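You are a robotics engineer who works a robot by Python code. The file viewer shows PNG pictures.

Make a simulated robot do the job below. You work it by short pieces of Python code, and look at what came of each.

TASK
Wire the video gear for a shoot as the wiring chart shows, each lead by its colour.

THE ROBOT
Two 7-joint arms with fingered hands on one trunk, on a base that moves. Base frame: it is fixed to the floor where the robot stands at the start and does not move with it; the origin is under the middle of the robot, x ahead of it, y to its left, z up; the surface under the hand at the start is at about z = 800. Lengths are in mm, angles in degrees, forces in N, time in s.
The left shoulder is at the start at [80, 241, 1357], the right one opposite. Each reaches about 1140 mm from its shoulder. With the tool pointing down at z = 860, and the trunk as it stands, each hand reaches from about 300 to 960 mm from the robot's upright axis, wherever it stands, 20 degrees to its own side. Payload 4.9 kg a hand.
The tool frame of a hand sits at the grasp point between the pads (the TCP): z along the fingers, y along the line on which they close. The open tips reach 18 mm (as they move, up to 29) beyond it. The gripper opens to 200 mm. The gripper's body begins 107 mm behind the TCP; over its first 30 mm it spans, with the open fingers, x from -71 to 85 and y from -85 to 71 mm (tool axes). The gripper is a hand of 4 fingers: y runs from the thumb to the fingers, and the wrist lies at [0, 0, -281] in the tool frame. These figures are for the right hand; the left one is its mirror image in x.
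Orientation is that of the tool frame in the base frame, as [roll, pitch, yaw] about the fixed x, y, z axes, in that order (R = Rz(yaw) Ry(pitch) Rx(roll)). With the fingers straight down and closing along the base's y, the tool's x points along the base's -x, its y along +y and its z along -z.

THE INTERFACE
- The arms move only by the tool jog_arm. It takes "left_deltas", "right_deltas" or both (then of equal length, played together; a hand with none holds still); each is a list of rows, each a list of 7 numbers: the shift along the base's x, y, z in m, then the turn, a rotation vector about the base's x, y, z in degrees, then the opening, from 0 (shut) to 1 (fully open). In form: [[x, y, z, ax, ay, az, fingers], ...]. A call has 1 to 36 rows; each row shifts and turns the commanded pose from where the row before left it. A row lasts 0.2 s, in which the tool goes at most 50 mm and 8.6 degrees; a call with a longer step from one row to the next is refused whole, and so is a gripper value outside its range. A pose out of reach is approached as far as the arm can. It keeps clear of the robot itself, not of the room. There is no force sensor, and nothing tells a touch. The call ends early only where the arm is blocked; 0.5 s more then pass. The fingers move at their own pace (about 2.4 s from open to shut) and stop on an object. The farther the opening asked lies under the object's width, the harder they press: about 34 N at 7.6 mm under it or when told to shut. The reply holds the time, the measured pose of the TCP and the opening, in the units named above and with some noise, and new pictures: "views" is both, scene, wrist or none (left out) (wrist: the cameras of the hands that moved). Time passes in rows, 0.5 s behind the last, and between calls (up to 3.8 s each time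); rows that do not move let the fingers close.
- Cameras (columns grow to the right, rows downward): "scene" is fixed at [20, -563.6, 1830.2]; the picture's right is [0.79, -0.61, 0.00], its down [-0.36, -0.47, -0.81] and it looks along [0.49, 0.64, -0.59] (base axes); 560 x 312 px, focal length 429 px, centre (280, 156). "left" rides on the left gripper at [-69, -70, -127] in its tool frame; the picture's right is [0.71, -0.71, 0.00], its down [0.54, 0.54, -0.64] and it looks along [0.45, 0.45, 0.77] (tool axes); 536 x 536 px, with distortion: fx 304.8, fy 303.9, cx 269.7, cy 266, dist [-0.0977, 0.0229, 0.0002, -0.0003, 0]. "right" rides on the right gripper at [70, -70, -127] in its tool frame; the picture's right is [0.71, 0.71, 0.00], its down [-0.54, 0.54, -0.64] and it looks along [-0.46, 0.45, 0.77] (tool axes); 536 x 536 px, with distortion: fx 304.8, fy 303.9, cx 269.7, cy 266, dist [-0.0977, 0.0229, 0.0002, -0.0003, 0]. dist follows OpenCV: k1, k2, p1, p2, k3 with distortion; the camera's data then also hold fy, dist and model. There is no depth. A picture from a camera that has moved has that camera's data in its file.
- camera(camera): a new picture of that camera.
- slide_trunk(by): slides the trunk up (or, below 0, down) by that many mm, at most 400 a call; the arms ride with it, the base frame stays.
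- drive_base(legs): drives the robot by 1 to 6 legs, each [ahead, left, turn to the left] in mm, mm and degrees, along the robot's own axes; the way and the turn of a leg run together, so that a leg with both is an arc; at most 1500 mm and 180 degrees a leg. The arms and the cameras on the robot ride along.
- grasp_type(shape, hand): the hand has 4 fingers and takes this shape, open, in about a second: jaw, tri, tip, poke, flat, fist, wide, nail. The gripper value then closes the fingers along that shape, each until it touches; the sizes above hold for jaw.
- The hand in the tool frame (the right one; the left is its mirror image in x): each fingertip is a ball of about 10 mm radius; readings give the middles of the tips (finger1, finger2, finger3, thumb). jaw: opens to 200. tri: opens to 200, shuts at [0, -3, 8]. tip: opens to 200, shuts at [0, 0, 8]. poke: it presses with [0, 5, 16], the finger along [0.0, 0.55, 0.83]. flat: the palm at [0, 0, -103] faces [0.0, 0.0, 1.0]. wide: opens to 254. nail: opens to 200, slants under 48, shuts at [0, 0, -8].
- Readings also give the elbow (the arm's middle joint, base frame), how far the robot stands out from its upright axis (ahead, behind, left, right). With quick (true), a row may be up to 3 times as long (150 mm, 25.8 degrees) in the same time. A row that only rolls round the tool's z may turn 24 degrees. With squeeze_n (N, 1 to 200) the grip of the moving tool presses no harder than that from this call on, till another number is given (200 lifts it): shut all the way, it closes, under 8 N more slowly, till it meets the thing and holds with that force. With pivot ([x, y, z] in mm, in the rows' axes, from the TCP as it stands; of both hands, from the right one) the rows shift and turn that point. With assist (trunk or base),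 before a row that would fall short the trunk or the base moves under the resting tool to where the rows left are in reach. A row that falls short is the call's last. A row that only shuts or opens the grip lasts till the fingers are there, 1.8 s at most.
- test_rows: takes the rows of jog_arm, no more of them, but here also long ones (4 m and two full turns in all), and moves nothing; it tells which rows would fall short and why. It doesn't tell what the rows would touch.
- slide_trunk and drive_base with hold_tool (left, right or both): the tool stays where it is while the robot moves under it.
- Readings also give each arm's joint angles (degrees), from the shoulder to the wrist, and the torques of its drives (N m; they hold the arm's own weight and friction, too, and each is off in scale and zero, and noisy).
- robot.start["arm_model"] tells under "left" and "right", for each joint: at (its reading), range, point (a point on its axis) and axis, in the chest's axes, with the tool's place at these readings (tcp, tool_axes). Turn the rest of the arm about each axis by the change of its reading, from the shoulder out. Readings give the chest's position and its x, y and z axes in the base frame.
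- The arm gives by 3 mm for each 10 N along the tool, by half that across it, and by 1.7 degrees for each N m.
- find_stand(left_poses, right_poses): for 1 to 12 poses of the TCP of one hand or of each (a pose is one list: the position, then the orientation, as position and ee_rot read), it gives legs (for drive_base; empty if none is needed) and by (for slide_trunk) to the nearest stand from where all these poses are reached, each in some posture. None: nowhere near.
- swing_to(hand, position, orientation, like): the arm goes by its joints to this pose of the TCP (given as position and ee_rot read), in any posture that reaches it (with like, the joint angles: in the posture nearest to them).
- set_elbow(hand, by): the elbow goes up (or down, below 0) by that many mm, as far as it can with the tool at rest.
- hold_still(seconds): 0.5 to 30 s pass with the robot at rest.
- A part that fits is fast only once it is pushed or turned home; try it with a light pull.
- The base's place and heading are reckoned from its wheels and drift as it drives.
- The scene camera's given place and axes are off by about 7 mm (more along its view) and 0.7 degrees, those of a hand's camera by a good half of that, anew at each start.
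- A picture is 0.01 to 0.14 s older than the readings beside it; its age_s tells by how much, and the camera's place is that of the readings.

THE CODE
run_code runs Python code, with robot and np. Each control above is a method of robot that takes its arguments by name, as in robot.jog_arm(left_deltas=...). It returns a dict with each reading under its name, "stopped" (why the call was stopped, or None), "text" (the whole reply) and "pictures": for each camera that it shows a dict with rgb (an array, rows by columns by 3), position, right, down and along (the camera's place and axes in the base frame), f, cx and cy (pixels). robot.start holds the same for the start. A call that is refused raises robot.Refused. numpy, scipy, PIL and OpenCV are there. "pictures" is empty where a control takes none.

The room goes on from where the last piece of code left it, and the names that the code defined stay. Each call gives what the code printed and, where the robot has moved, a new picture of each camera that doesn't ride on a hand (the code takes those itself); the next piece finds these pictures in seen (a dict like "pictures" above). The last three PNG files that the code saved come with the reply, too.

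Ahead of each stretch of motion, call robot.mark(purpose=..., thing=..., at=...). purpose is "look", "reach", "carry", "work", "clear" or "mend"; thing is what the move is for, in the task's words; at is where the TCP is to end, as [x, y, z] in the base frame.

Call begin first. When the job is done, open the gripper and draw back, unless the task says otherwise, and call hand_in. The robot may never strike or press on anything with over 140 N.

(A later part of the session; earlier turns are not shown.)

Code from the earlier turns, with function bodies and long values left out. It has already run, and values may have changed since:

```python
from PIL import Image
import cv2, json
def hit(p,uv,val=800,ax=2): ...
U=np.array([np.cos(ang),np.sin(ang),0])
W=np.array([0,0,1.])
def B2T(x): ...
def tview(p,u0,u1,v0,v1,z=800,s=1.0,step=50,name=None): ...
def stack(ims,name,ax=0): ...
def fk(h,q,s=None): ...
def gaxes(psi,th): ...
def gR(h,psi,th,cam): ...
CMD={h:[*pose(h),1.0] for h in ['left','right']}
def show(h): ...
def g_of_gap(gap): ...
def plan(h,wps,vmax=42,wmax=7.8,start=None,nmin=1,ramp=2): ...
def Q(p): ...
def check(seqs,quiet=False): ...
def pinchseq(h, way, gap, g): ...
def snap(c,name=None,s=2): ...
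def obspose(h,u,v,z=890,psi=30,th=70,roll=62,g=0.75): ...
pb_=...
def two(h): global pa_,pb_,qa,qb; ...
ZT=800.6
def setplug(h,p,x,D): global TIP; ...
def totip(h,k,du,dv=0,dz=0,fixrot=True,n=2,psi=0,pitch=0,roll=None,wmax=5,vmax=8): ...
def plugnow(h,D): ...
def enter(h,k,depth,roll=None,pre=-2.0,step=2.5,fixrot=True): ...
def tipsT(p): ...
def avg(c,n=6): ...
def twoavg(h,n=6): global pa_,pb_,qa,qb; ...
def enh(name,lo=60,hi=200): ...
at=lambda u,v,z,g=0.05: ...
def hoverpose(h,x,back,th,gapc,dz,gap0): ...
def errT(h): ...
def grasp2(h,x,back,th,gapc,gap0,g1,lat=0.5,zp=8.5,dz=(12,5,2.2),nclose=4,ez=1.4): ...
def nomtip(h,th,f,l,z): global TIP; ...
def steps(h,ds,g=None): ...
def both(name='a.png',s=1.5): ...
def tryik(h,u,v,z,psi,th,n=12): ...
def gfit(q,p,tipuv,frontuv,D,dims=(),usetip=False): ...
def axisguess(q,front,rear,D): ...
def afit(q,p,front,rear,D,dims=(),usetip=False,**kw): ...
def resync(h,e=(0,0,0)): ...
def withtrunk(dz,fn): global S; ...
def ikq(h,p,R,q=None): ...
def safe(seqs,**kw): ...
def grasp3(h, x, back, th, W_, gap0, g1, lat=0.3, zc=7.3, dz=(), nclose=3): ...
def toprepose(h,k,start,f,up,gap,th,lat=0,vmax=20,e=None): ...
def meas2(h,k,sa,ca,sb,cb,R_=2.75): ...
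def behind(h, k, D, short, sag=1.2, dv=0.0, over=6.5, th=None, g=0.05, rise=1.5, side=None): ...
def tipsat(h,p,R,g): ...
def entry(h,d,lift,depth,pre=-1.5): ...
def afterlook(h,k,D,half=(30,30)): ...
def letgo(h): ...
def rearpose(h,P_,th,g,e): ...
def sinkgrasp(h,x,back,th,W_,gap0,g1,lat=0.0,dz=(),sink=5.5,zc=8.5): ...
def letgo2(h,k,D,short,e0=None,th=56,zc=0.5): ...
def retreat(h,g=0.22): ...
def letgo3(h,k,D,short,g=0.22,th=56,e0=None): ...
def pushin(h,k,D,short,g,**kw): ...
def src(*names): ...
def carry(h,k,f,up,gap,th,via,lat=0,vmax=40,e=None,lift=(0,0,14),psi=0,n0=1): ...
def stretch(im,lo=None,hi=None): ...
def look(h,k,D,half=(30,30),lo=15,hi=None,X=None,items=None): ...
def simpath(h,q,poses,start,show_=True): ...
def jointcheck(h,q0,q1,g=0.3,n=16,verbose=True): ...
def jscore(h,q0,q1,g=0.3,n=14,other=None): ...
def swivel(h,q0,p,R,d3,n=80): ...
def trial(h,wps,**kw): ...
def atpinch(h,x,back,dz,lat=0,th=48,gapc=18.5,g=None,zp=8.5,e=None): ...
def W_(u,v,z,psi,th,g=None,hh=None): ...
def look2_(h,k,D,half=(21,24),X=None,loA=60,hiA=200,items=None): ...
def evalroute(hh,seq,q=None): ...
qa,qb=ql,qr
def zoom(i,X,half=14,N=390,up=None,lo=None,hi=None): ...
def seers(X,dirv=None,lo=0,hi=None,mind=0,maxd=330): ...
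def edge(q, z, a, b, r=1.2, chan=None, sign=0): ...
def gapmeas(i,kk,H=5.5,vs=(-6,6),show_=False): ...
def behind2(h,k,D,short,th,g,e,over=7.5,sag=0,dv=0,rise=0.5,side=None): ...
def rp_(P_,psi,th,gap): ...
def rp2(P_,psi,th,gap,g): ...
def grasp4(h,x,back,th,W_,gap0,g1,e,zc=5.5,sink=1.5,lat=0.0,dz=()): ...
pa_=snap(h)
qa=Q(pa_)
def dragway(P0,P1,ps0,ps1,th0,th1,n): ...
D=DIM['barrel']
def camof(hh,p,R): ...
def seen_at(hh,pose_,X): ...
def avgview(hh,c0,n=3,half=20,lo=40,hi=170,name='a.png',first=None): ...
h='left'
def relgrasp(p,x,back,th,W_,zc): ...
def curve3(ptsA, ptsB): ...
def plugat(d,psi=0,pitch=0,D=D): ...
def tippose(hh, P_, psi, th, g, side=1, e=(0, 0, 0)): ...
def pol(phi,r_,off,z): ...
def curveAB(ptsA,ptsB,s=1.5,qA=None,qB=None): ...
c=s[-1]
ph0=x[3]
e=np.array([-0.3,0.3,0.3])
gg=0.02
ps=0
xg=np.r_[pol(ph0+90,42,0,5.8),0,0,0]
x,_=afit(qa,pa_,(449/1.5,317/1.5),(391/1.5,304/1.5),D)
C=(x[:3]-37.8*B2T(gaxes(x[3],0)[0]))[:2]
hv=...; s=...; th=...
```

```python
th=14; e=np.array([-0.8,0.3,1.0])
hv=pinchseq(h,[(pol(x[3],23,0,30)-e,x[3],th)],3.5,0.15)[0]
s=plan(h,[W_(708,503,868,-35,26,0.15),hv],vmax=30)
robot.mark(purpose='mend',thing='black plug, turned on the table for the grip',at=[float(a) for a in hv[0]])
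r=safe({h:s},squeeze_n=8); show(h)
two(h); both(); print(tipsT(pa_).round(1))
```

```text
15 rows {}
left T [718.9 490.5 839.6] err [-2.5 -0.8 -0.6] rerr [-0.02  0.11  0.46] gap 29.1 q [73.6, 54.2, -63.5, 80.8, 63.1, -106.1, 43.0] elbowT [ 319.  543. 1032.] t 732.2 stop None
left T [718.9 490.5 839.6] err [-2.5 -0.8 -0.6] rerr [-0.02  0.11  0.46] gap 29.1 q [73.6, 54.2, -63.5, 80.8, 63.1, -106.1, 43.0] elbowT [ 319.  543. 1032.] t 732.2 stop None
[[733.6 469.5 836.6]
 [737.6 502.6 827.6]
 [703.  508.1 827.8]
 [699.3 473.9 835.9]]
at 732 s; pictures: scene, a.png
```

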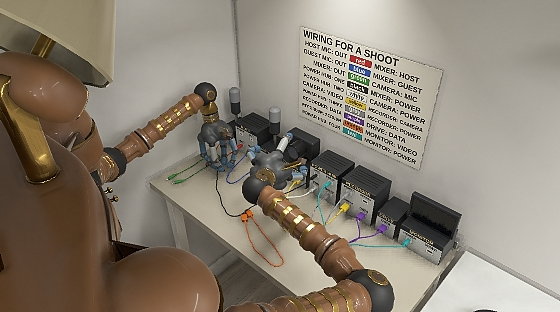

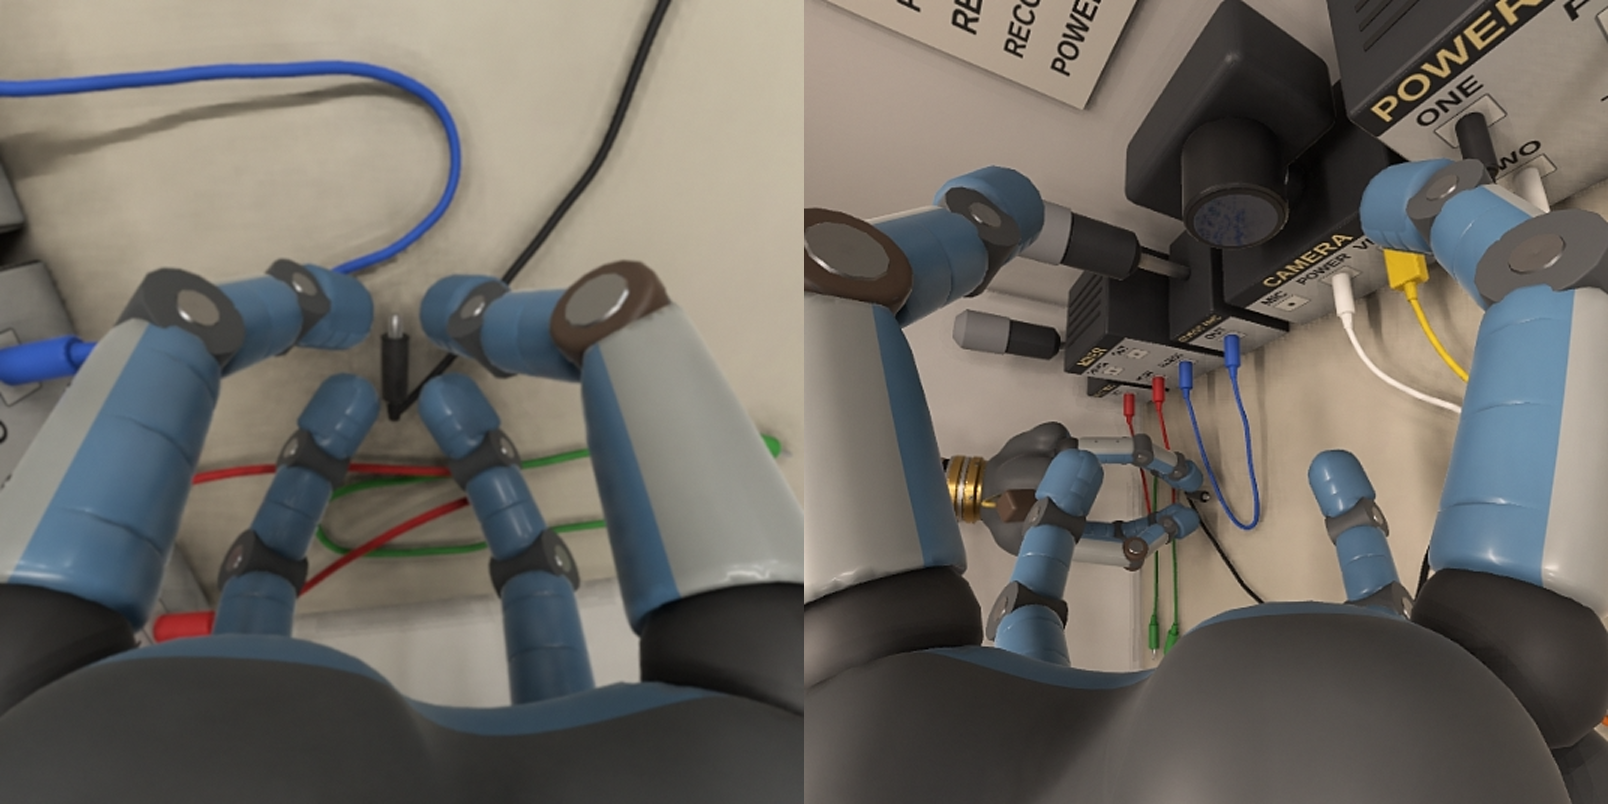

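```python
x,_=afit(qa,pa_,(395/1.5,339/1.5),(394/1.5,397/1.5),D)
C=(x[:3]-37.8*B2T(gaxes(x[3],0)[0]))[:2]; print(C)
e=np.array([-1.6,-0.4,0.8]); gg=0.06
s=pinchseq(h,[(pol(x[3],22,0,z)-e,x[3],th) for z in(24,19,15,11.5,9.5)],3.0,gg)
r=safe({h:s},squeeze_n=8); show(h); two(h); print(tipsT(pa_).round(1))
Image.fromarray(cv2.resize(pa_['rgb'][150:380,150:400],None,fx=3.4,fy=3.4,interpolation=cv2.INTER_CUBIC)).save('a.png')
```

```text
[ 719.3  486.8  806.4 -100.5    0.     0. ] {} 0.47
[726.19531717 523.93835767]
5 rows {'table': (-1.3, ('left', 'tip', 4))}
left T [719.9 494.3 822.7] err [-2.2  0.6  2.9] rerr [ 0.21 -0.21  0.15] gap 13.0 q [73.4, 53.6, -64.2, 79.1, 62.1, -104.7, 39.8] elbowT [ 320.  541. 1030.] t 733.7 stop None
left T [719.9 494.3 822.7] err [-2.2  0.6  2.9] rerr [ 0.21 -0.21  0.15] gap 13.0 q [73.4, 53.6, -64.2, 79.1, 62.1, -104.7, 39.8] elbowT [ 320.  541. 1030.] t 733.7 stop None
[[726.4 483.1 819.3]
 [732.5 497.8 813.8]
 [710.9 502.7 815. ]
 [709.1 485.  818.3]]
at 734 s; pictures: scene, a.png
```

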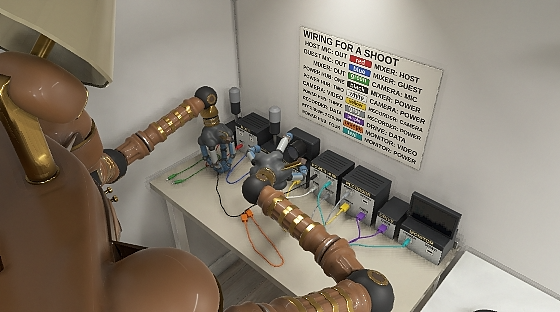

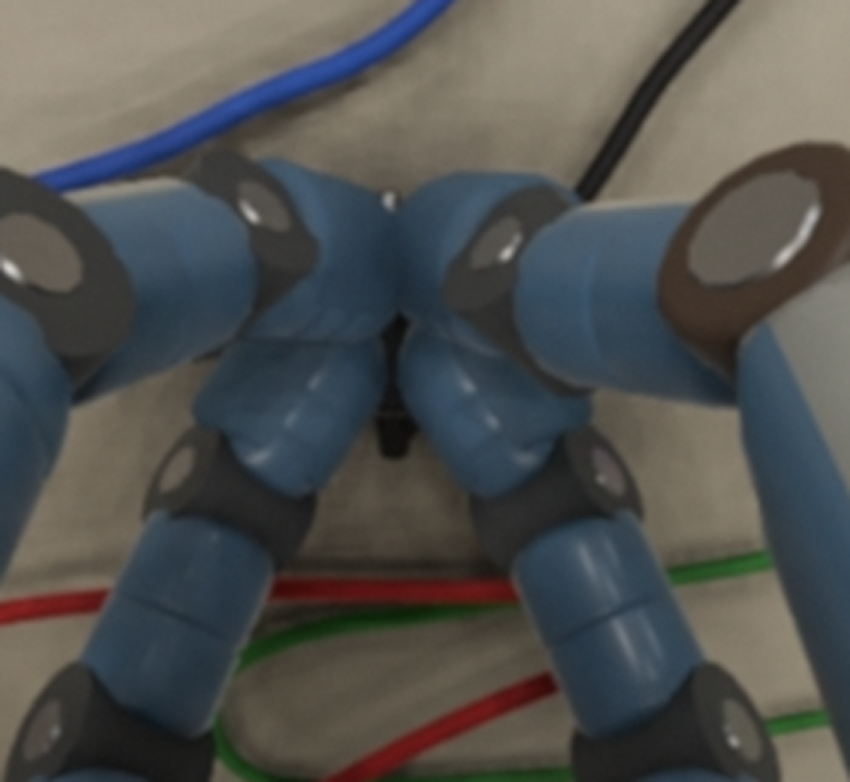

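```python
C0=C.copy(); C1=np.array([734,498.]); ph0=x[3]; ph1=28
s=[]; n=19
for i in range(1,n+1):
    a=i/n; a=0.6*a+0.4*a*a*(3-2*a); a=min(a,1)
    ph=ph0+(ph1-ph0)*i/n; C=C0*(1-a)+C1*a; t_=th+(40-th)*np.clip((i/n-0.25)/0.75,0,1)
    s+=pinchseq(h,[(pol(ph,22,0,9.8)-e*[1-0.5*a,1,1],ph,t_)],3.0,gg)
r=safe({h:s},squeeze_n=8); show(h); two(h); print(tipsT(pa_).round(1))
both()
```

```text
19 rows {'table': (-1.0, ('left', 'tip', 0))}
left T [755.9 509.9 826.2] err [-1.5 -0.6  3.1] rerr [-0.36 -0.14 -0.14] gap 12.1 q [74.4, 19.0, -49.9, 109.3, 3.9, -82.5, 152.9] elbowT [223. 366. 863.] t 738.0 stop None
left T [755.9 509.9 826.2] err [-1.5 -0.6  3.1] rerr [-0.36 -0.14 -0.14] gap 12.1 q [74.4, 19.0, -49.9, 109.3, 3.9, -82.5, 152.9] elbowT [223. 366. 863.] t 738.0 stop None
[[763.2 525.8 827.3]
 [748.4 518.5 812.2]
 [758.9 497.8 813.2]
 [773.8 506.2 827.1]]
at 738 s; pictures: scene, a.png
```

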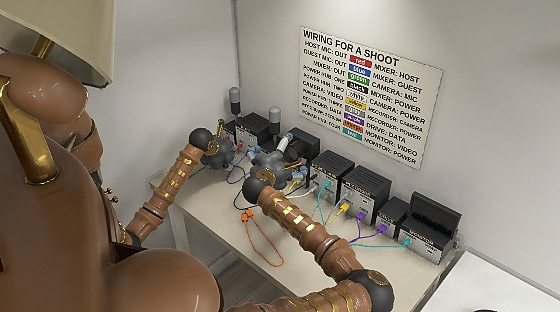

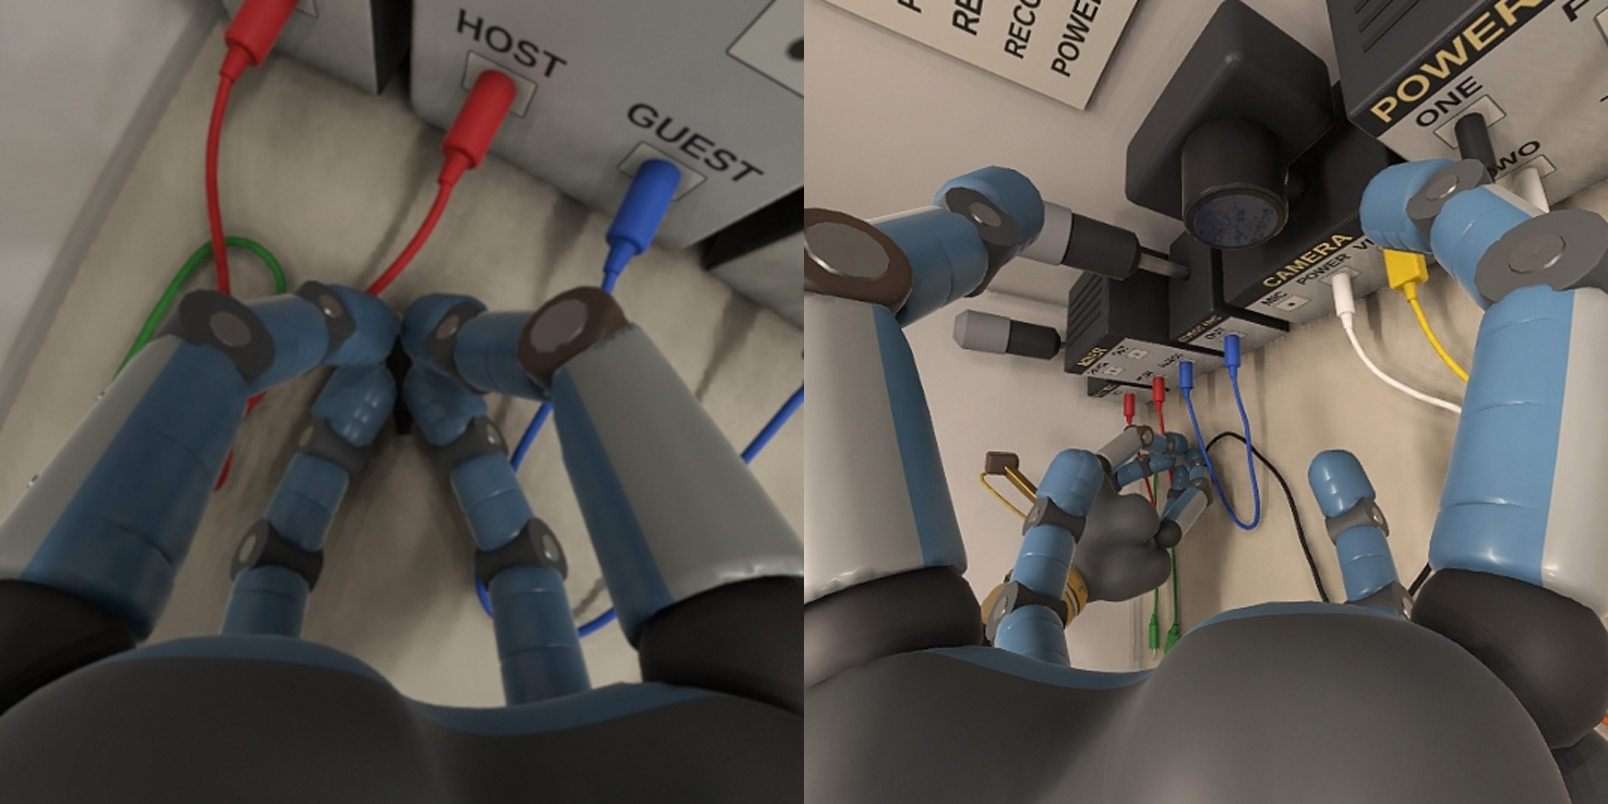

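```python
s=steps(h,[(0,0,3),(0,0,5.8),(0,0,5.9)])
r=safe({h:s},squeeze_n=8); show(h); two(h); print(tipsT(pa_).round(1))
both()
```

```text
3 rows {'table': (2.1, ('left', 'tip', 0))}
left T [756.3 509.3 829.1] err [-1.1 -1.2  0.1] rerr [-0.02  0.08  0.19] gap 12.5 q [75.3, 19.7, -51.4, 109.6, 4.0, -82.9, 153.8] elbowT [220. 371. 869.] t 739.0 stop None
left T [756.3 509.3 829.1] err [-1.1 -1.2  0.1] rerr [-0.02  0.08  0.19] gap 12.5 q [75.3, 19.7, -51.4, 109.6, 4.0, -82.9, 153.8] elbowT [220. 371. 869.] t 739.0 stop None
[[763.5 525.3 830.3]
 [747.2 517.3 815. ]
 [757.  497.7 813.5]
 [774.3 505.7 830. ]]
at 739 s; pictures: scene, a.png
```

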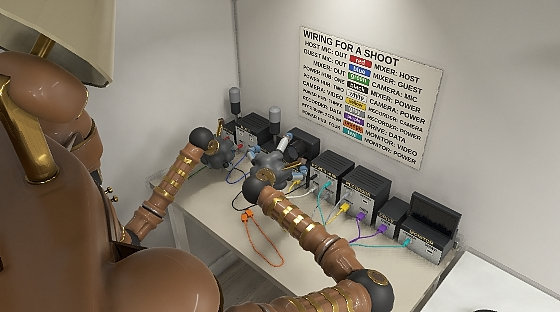

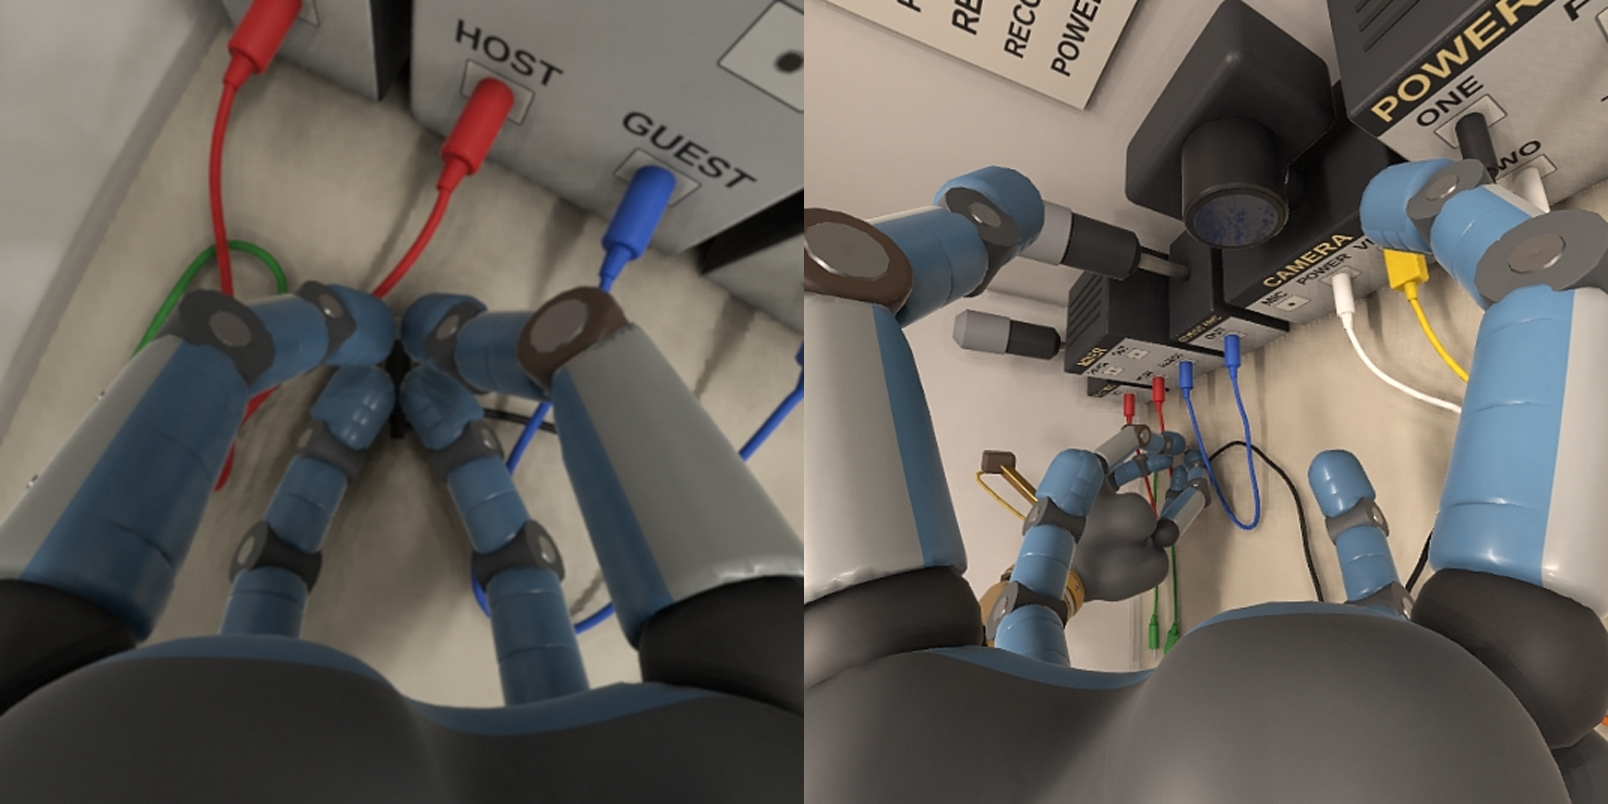

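```python
C=np.array([734,498.]); e=np.array([-1.1,-0.8,0.5]); g0=g_of_gap(24)
s=pinchseq(h,[(pol(28,20,0,18.5)-e,28,41)],10,0.14)+pinchseq(h,[(pol(28,15,0,19)-e,28,42)],18,g0)*2
r=safe({h:s},squeeze_n=8); show(h); two(h); print(tipsT(pa_).round(1))
Image.fromarray(cv2.resize(pa_['rgb'][130:400,130:430],None,fx=3.4,fy=3.4,interpolation=cv2.INTER_CUBIC)).save('a.png')
```

```text
3 rows {'table': (6.5, ('left', 'tip', 2))}
left T [754.2 509.2 838.5] err [-1.9 -0.8  0.7] rerr [-0.13  0.09 -0.04] gap 43.4 q [75.8, 18.5, -51.4, 111.2, 2.8, -81.9, 153.0] elbowT [217. 363. 864.] t 740.1 stop None
left T [754.2 509.2 838.5] err [-1.9 -0.8  0.7] rerr [-0.13  0.09 -0.04] gap 43.4 q [75.8, 18.5, -51.4, 111.2, 2.8, -81.9, 153.0] elbowT [217. 363. 864.] t 740.1 stop None
[[762.8 537.9 845.7]
 [734.4 524.2 817.8]
 [754.5 483.6 816.7]
 [783.9 500.3 848.4]]
at 740 s; pictures: scene, a.png
```

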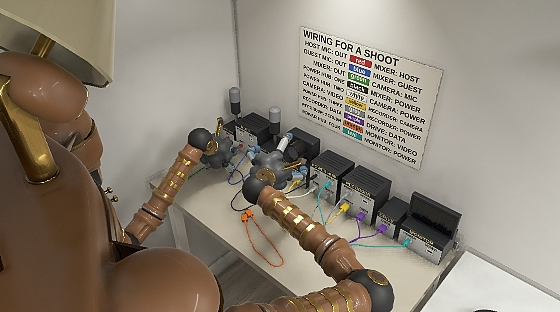

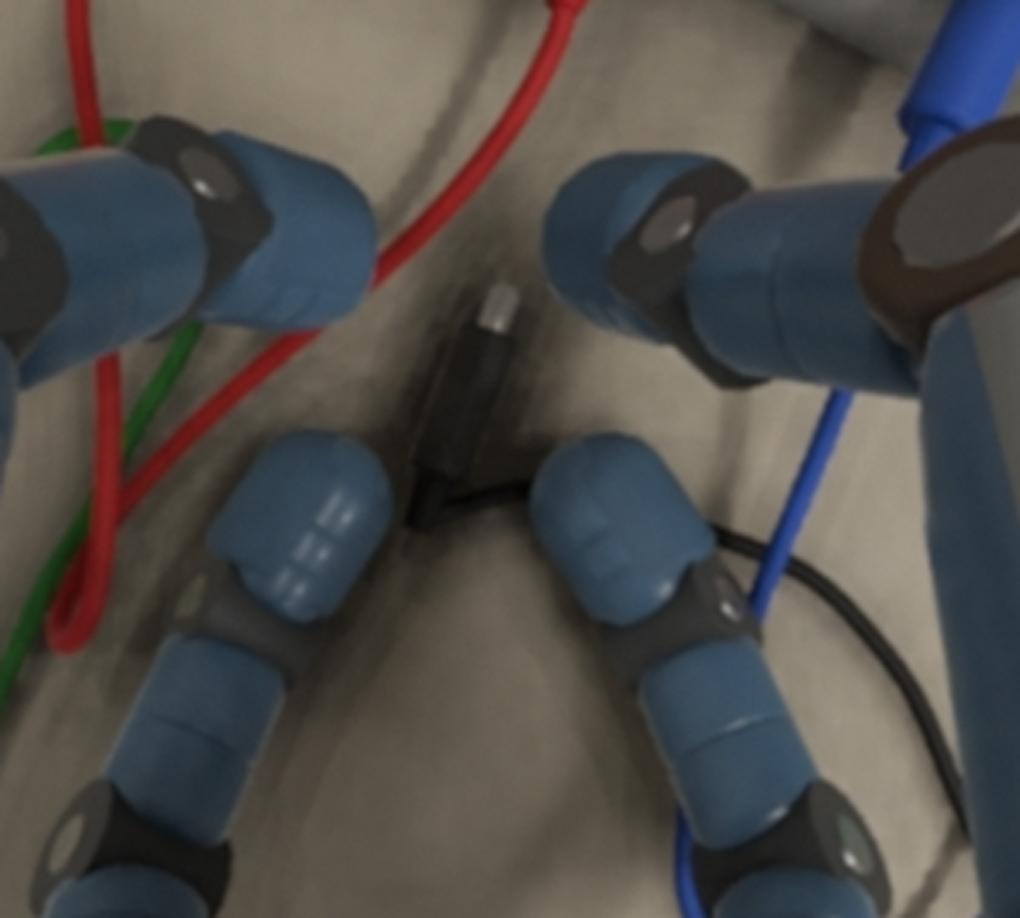

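```python
a=tview(qa,520,860,200,620,803,1.9,50); b=tview(qb,520,860,200,620,803,1.9,50); stack([a,b],'b.png',1)
sc=snap('scene'); qs_=Q(sc)
tview(qs_,480,900,50,660,805,1.8,50,'a.png')
```

```text
at 740 s; pictures: b.png, a.png
```

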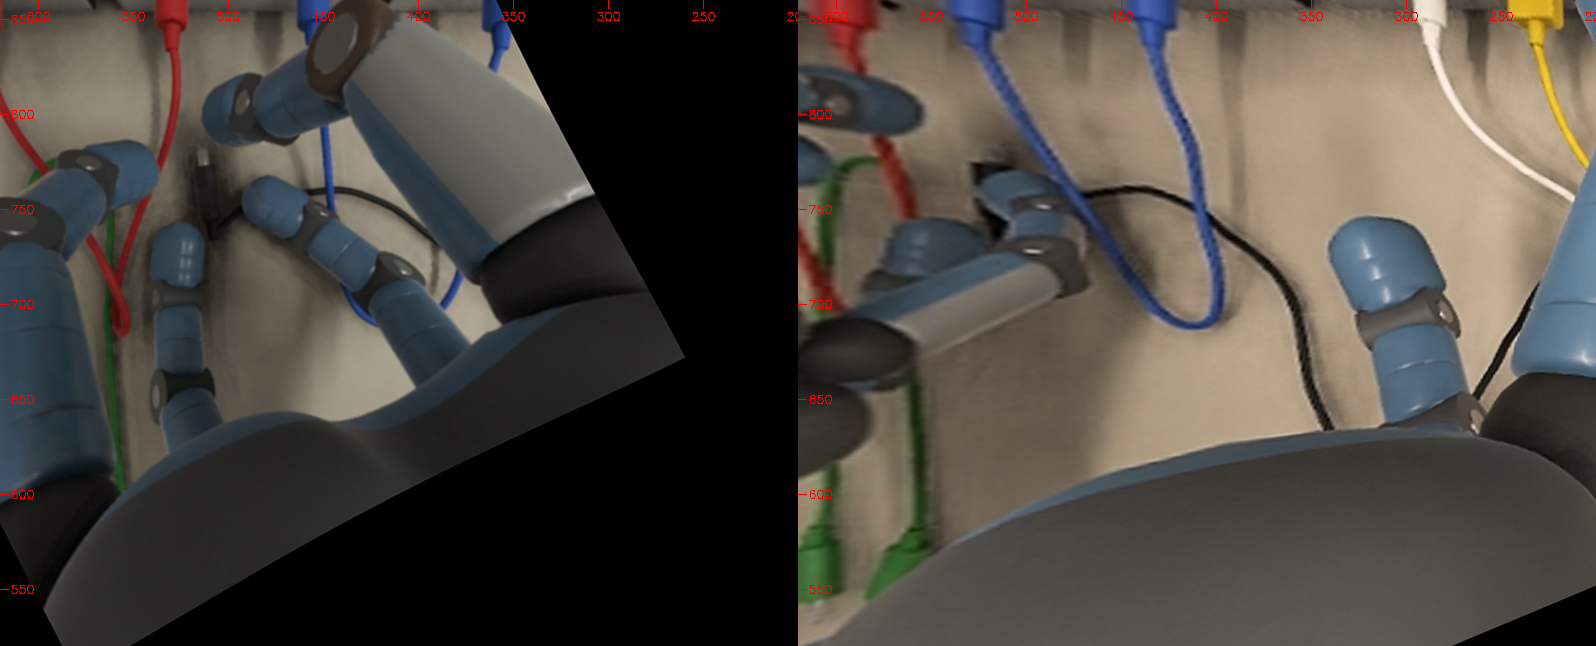

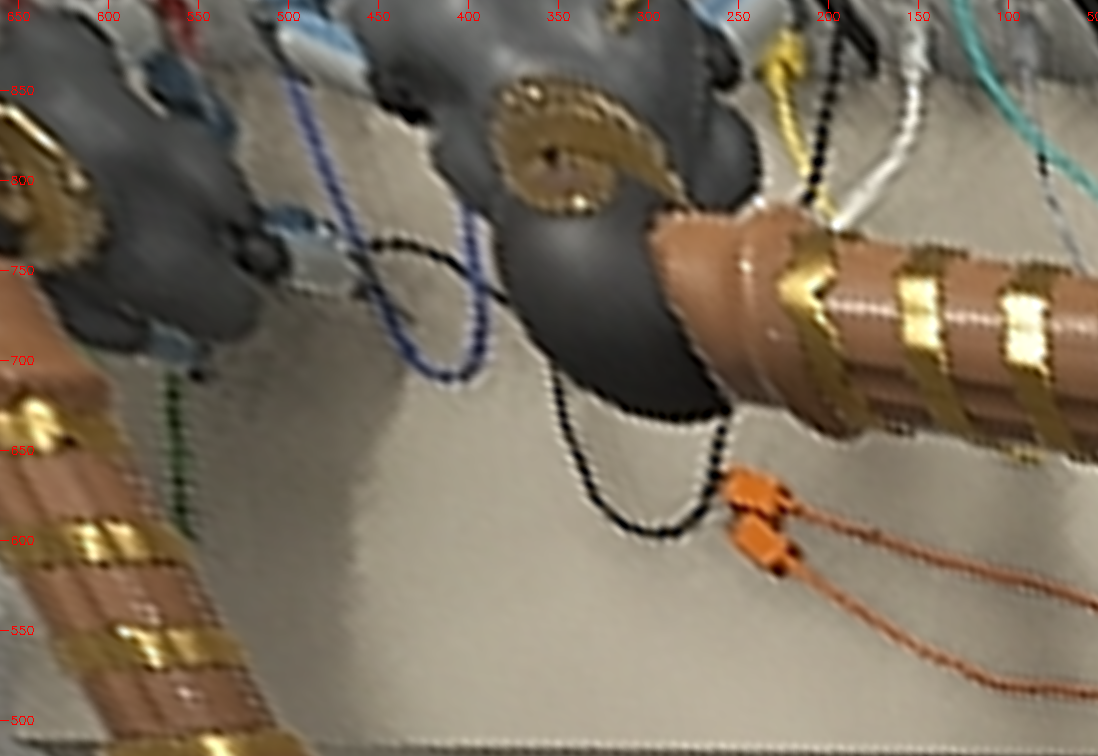

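```python
Pc=np.array([688,354.5]); e=np.array([-0.8,0.3,0.8]); psi=18
hv=pinchseq(h,[(np.r_[Pc,ZT+28]-e,psi,42)],-6,0.06)[0]
s=plan(h,[W_(745,500,868,26,42,0.2),W_(705,410,872,22,42,0.06),hv],vmax=36)
sR=plan('right',[obspose('right',745,120,1000,g=0.72)],vmax=30)
robot.mark(purpose='mend',thing='slack of the black cord',at=[float(a) for a in hv[0]])
r=safe({h:s,'right':sR},squeeze_n=6); show(h); two(h); print(tipsT(pa_).round(1))
a=tview(qa,600,780,280,440,802.6,4.5,20,'a.png')
```

```text
7 rows {}
left T [687.5 353.4 837.8] err [-1.2 -0.7 -0.6] rerr [-0.08  0.2   0.4 ] gap 11.4 q [75.0, -0.6, -54.5, 127.4, -5.5, -85.2, 140.9] elbowT [156. 230. 834.] t 742.5 stop None
right T [746.1 121.1 999.6] err [ 1.1  1.1 -0.4] rerr [-0.08 -0.18 -0.07] gap 143.5 q [19.7, 64.9, -95.4, 109.8, 1.8, -55.1, -92.5] elbowT [ 409. -413. 1090.] t 742.5 stop None
left T [687.5 353.4 837.8] err [-1.2 -0.7 -0.6] rerr [-0.08  0.2   0.4 ] gap 11.4 q [75.0, -0.6, -54.5, 127.4, -5.5, -85.2, 140.9] elbowT [156. 230. 834.] t 742.5 stop None
[[696.5 367.6 838.9]
 [681.2 363.6 824.5]
 [688.2 342.  824. ]
 [703.7 347.5 839. ]]
at 743 s; pictures: scene, a.png
```

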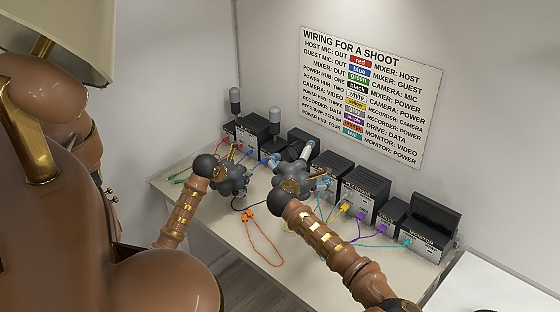

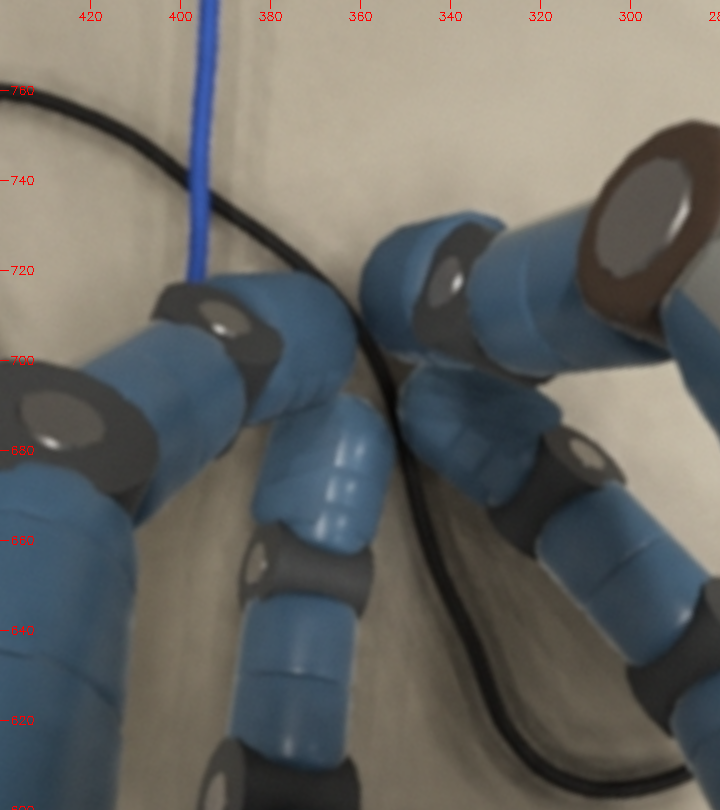

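```python
e=np.array([-1.2,-0.7,0.0])
s=pinchseq(h,[(np.r_[Pc,ZT+z]-e,psi,42) for z in(19,13.5)],-6,0.06)
s+=pinchseq(h,[(np.r_[Pc,ZT+z]-e,psi,42) for z in(10,8.6,8.5)],-6,0.0)
P1=np.array([562,402.])
for i in range(1,8):
    a=i/7; a=0.5*a+0.5*a*a*(3-2*a); s+=pinchseq(h,[(np.r_[Pc*(1-a)+P1*a,ZT+8.5]-e,psi,42)],-6,0.0)
r=safe({h:s},squeeze_n=6); show(h); two(h); print(tipsT(pa_).round(1))
both()
```

```text
12 rows {'table': (-1.5, ('left', 'tip', 11))}
left T [563.6 401.1 823.9] err [ 0.5 -1.5  4.2] rerr [ 0.01 -0.48  0.17] gap 0.0 q [80.9, -21.1, -37.2, 139.2, 2.4, -82.0, 113.3] elbowT [100.  95. 851.] t 745.3 stop None
left T [563.6 401.1 823.9] err [ 0.5 -1.5  4.2] rerr [ 0.01 -0.48  0.17] gap 0.0 q [80.9, -21.1, -37.2, 139.2, 2.4, -82.0, 113.3] elbowT [100.  95. 851.] t 745.3 stop None
[[576.1 410.9 820.1]
 [566.1 407.1 811.7]
 [570.1 394.6 811.6]
 [581.3 397.6 819.9]]
at 746 s; pictures: scene, a.png
```

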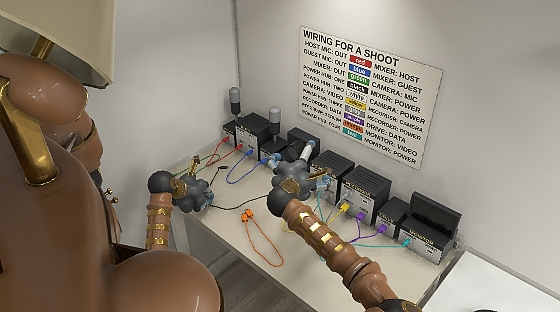

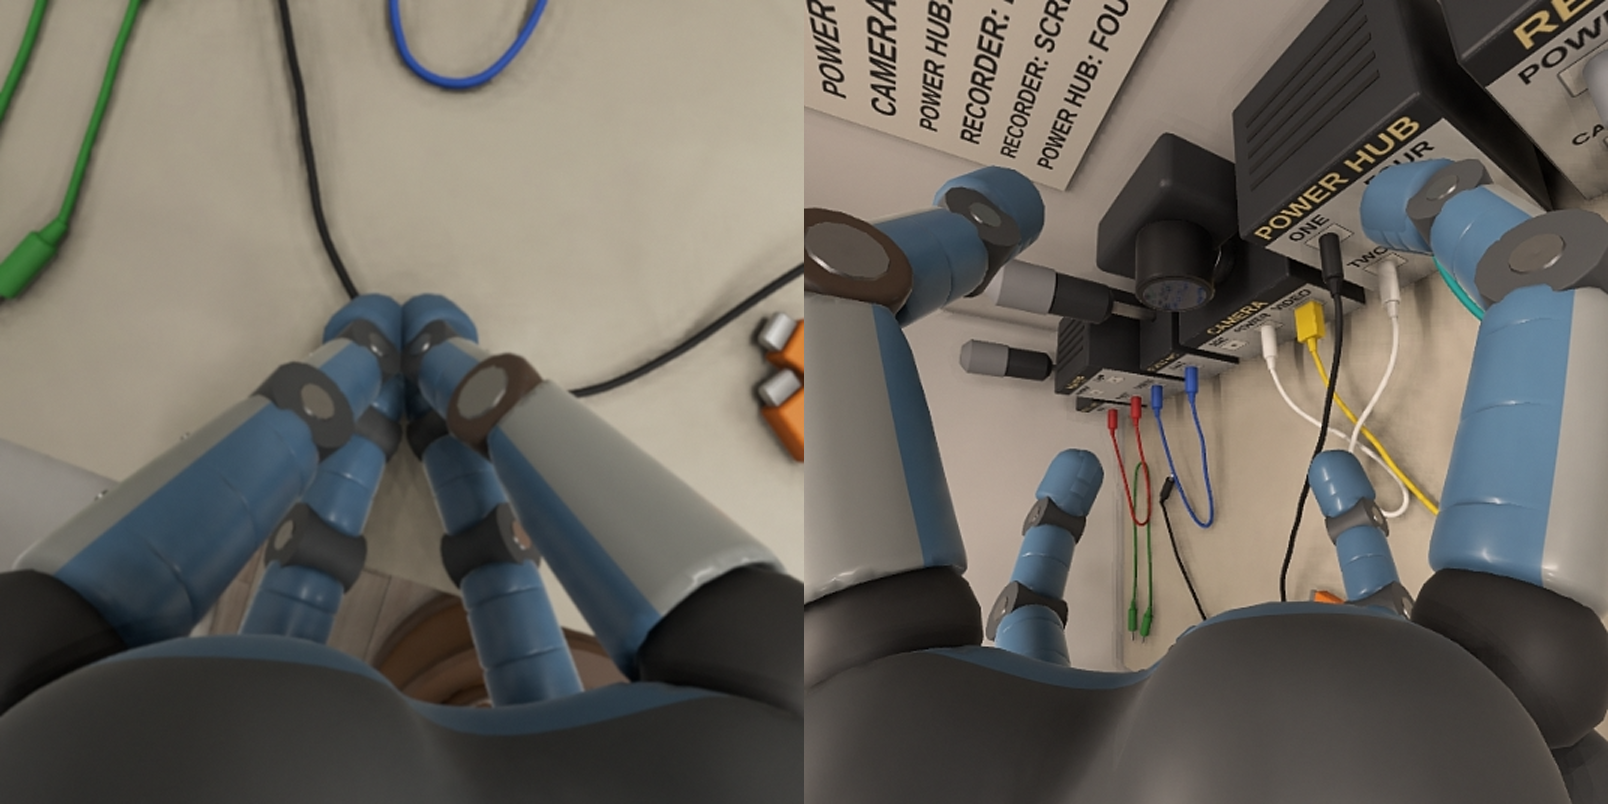

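```python
x,_=afit(qb,pb_,((1170-804)/1.5,479/1.5),((1164-804)/1.5,497/1.5),D)
xg=x.copy(); xg[3]=np.clip(x[3],-15,20)
hv=hoverpose(h,xg,23,42,11.7,28,30)
c=CMD[h]; s=[(c[0]+W*4,c[1],0.12),(c[0]+W*10,c[1],0.2),(c[0]+W*26+U*10,c[1],hv[2])]
s+=plan(h,[hv],start=s[-1],vmax=38)
robot.mark(purpose='reach',thing='black plug for the mixer POWER socket',at=[float(a) for a in hv[0]])
r=safe({h:s},squeeze_n=6); show(h); two(h); both()
```

```text
[743.8 494.2 806.4 -42.    0.    0. ] {} 0.08
9 rows {'table': (-3.2, ('left', 'tip', 0))}
left T [726.9 497.8 853.4] err [-0.8 -0.6 -0.3] rerr [-0.15  0.31  0.56] gap 50.1 q [80.4, 20.3, -40.5, 108.5, 39.8, -87.9, 104.2] elbowT [207. 390. 872.] t 748.0 stop None
left T [726.9 497.8 853.4] err [-0.8 -0.6 -0.3] rerr [-0.15  0.31  0.56] gap 50.1 q [80.4, 20.3, -40.5, 108.5, 39.8, -87.9, 104.2] elbowT [207. 390. 872.] t 748.0 stop None
at 748 s; pictures: scene, a.png
```

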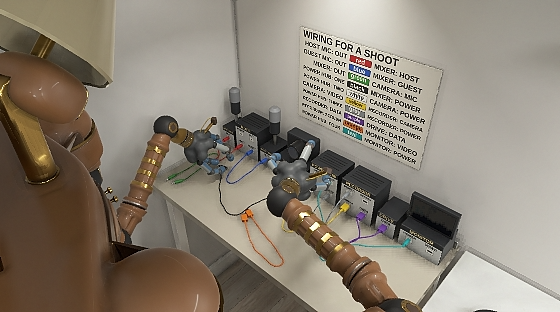

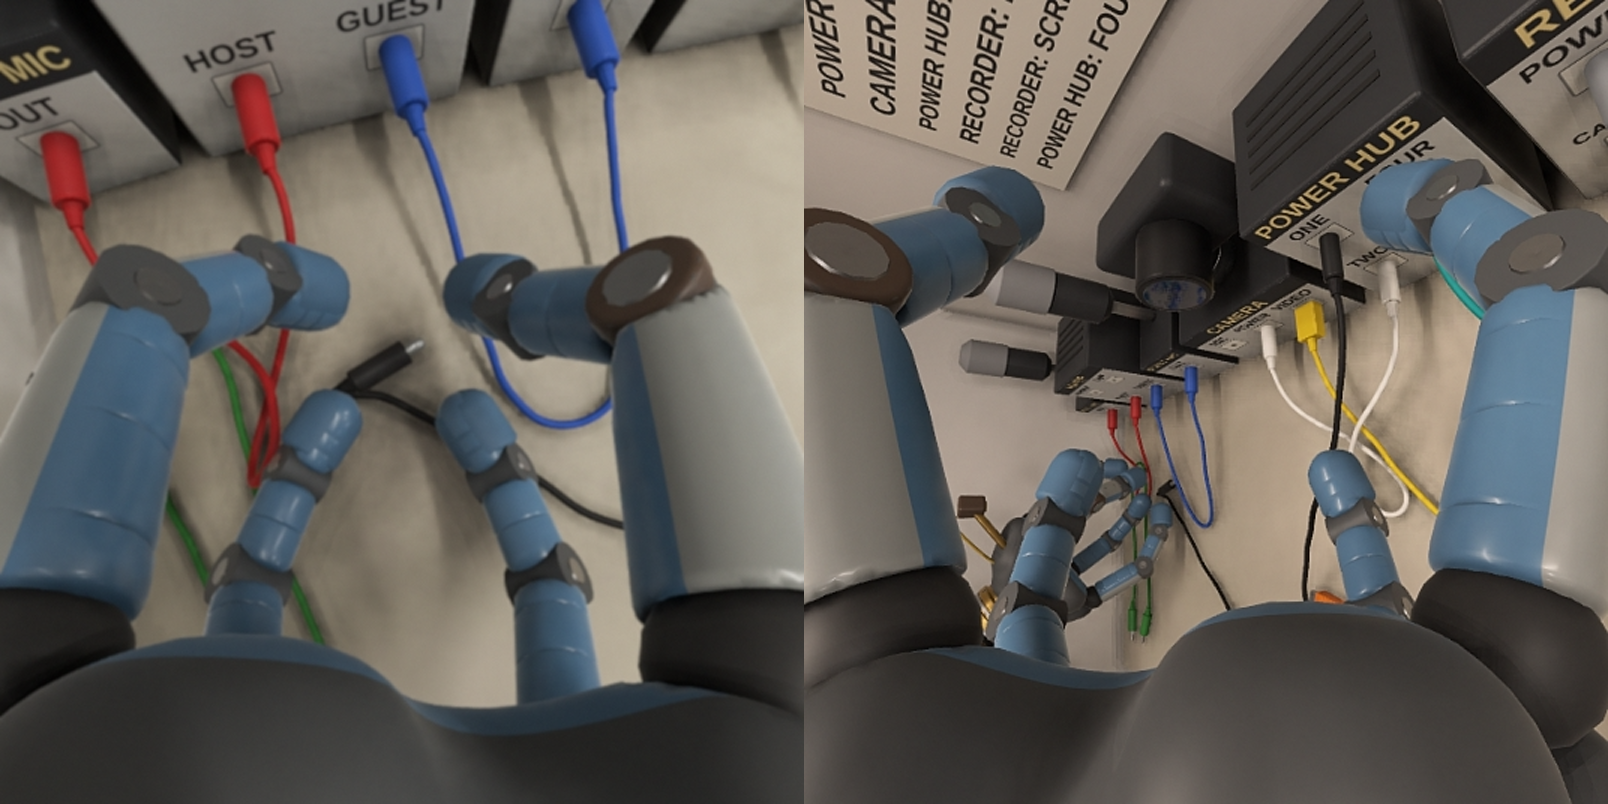

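```python
x,_=afit(qa,pa_,(403/1.5,352/1.5),(351/1.5,382/1.5),D)
C=(x[:3]-37.8*B2T(gaxes(x[3],0)[0]))[:2]; print(C)
for px in [(360,394),(385,399),(410,410),(435,421),(545,487),(620,524)]: print('cord',B2T(hit(qa,np.array(px)/1.5,ZT+3)).round())
cv_=curveAB([(289,235),(285,340),(277,385),(270,440),(257,485)],[(1138,425),(1146,450),(1149,470),(1149,500),(1146,522)])
```

```text
[740.6 490.9 806.4 -72.8   0.    0. ] {} 0.28
[729.45649838 526.97290387]
cord [727. 515. 804.]
cord [722. 505. 804.]
cord [715. 495. 804.]
cord [707. 486. 804.]
cord [666. 445. 804.]
cord [640. 416. 804.]
(289, 235) [795.8 525.1 827.6] 0.03
(285, 340) [757.8 540.1 811.6] 0.04
(277, 385) [740.2 549.4 806.9] 0.02
(270, 440) [717.5 559.8 802.3] 0.05
(257, 485) [699.  571.7 799.4] 0.05
at 748 s; pictures: none, as the robot has not moved
```

```python
th=17; e=np.array([-1.8,0.0,0.8]); gg=0.06; ph0=x[3]
hv=pinchseq(h,[(pol(ph0,24,0,30)-e,ph0,th)],3.0,gg)[0]
s=plan(h,[hv],vmax=30)
s+=pinchseq(h,[(pol(ph0,24,0,z)-e,ph0,th) for z in(21,15,11.5,9.8)],3.0,gg)
robot.mark(purpose='mend',thing='black plug, turned on the table for the grip',at=[float(a) for a in s[-1][0]])
r=safe({h:s},squeeze_n=8); show(h); two(h); print(tipsT(pa_).round(1))
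Image.fromarray(cv2.resize(pa_['rgb'][130:400,130:430],None,fx=3.4,fy=3.4,interpolation=cv2.INTER_CUBIC)).save('a.png')
```

```text
14 rows {'table': (-0.9, ('left', 'tip', 13))}
left T [738.7 497.7 824.3] err [-2.2  2.   3.7] rerr [ 0.19 -0.06  0.16] gap 11.6 q [71.3, 46.8, -52.8, 80.6, 54.8, -104.3, 61.7] elbowT [313. 508. 993.] t 751.2 stop None
left T [738.7 497.7 824.3] err [-2.2  2.   3.7] rerr [ 0.19 -0.06  0.16] gap 11.6 q [71.3, 46.8, -52.8, 80.6, 54.8, -104.3, 61.7] elbowT [313. 508. 993.] t 751.2 stop None
[[752.8 488.8 819.7]
 [746.5 506.9 814.4]
 [724.7 501.1 815.3]
 [731.9 483.  820.2]]
at 751 s; pictures: scene, a.png
```

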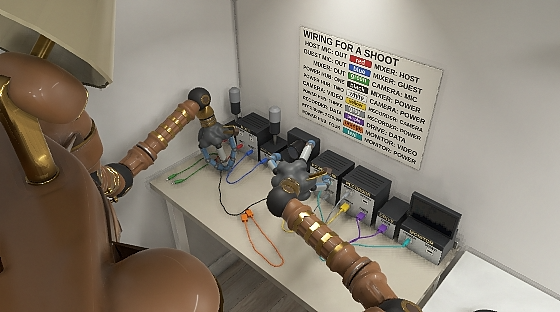

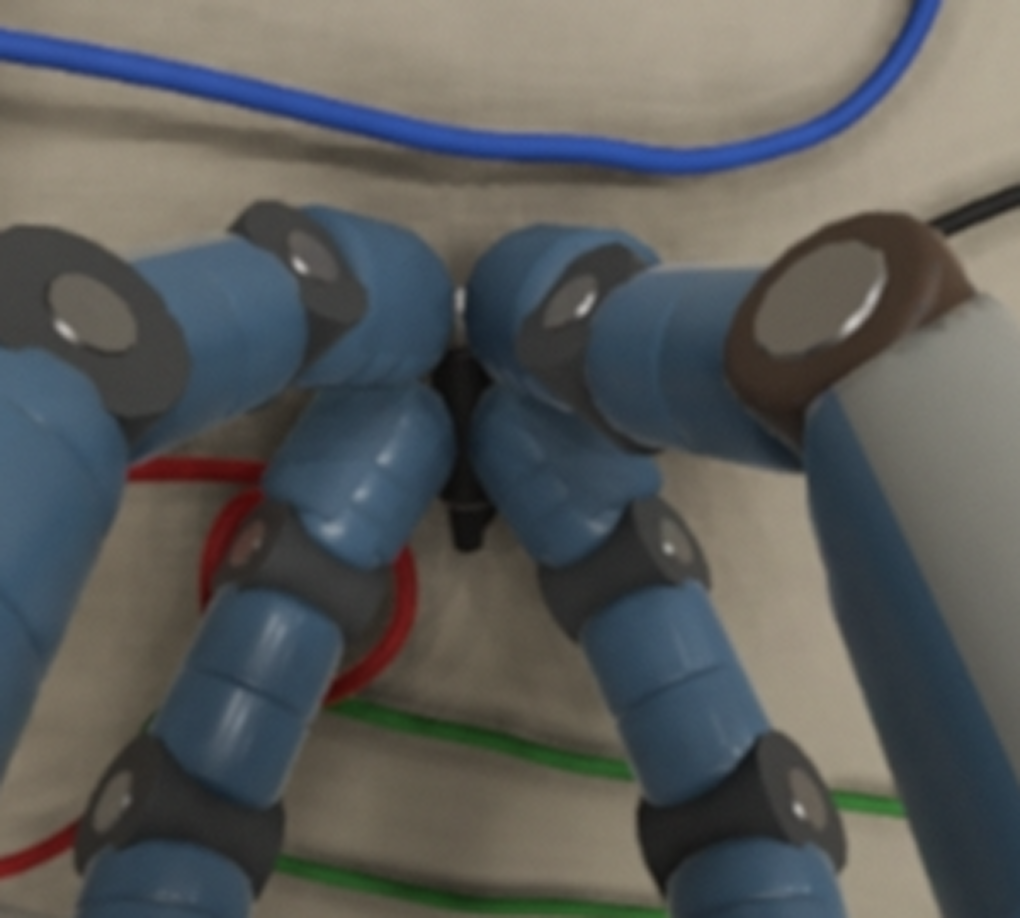

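```python
e=np.array([-1.8,1.0,0.8]); rr=32
s=pinchseq(h,[(pol(ph0,24.5,0,16)-e,ph0,th),(pol(ph0,rr,0,16)-e,ph0,th),(pol(ph0,rr,0,12)-e,ph0,th),(pol(ph0,rr,0,10.3)-e,ph0,th)],3.0,gg)
C0=C.copy(); C1=np.array([674,490.]); C2=np.array([692,504.]); ph1=22; n=14
for i in range(1,n+1):
    a=i/n; b=0.5*a+0.5*a*a*(3-2*a)
    ph=ph0+(ph1-ph0)*a; C=C0*(1-b)+C1*b; t_=th+(40-th)*np.clip((a-0.15)/0.85,0,1)
    s+=pinchseq(h,[(pol(ph,rr,0,10.3)-e*[1-0.5*a,1-a,1],ph,t_)],3.0,gg)
for a in(0.4,0.8,1.0):
    C=C1*(1-a)+C2*a; s+=pinchseq(h,[(pol(ph1,rr,0,10.3)-e*[0.5,0,1],ph1,40+2*a)],3.0,gg)
r=safe({h:s},squeeze_n=8); show(h); two(h); print(tipsT(pa_).round(1))
both()
```

```text
21 rows {'table': (-0.4, ('left', 'tip', 13))}
left T [721.8 516.3 825.7] err [-3.7 -0.9  2. ] rerr [0.19 0.48 0.19] gap 11.2 q [75.5, 12.1, -43.2, 114.0, 6.7, -80.8, 138.5] elbowT [196. 324. 850.] t 755.9 stop None
left T [721.8 516.3 825.7] err [-3.7 -0.9  2. ] rerr [0.19 0.48 0.19] gap 11.2 q [75.5, 12.1, -43.2, 114.0, 6.7, -80.8, 138.5] elbowT [196. 324. 850.] t 755.9 stop None
[[730.2 531.4 826.9]
 [713.6 525.4 810.4]
 [724.  505.  812.8]
 [737.6 511.  827. ]]
at 756 s; pictures: scene, a.png
```

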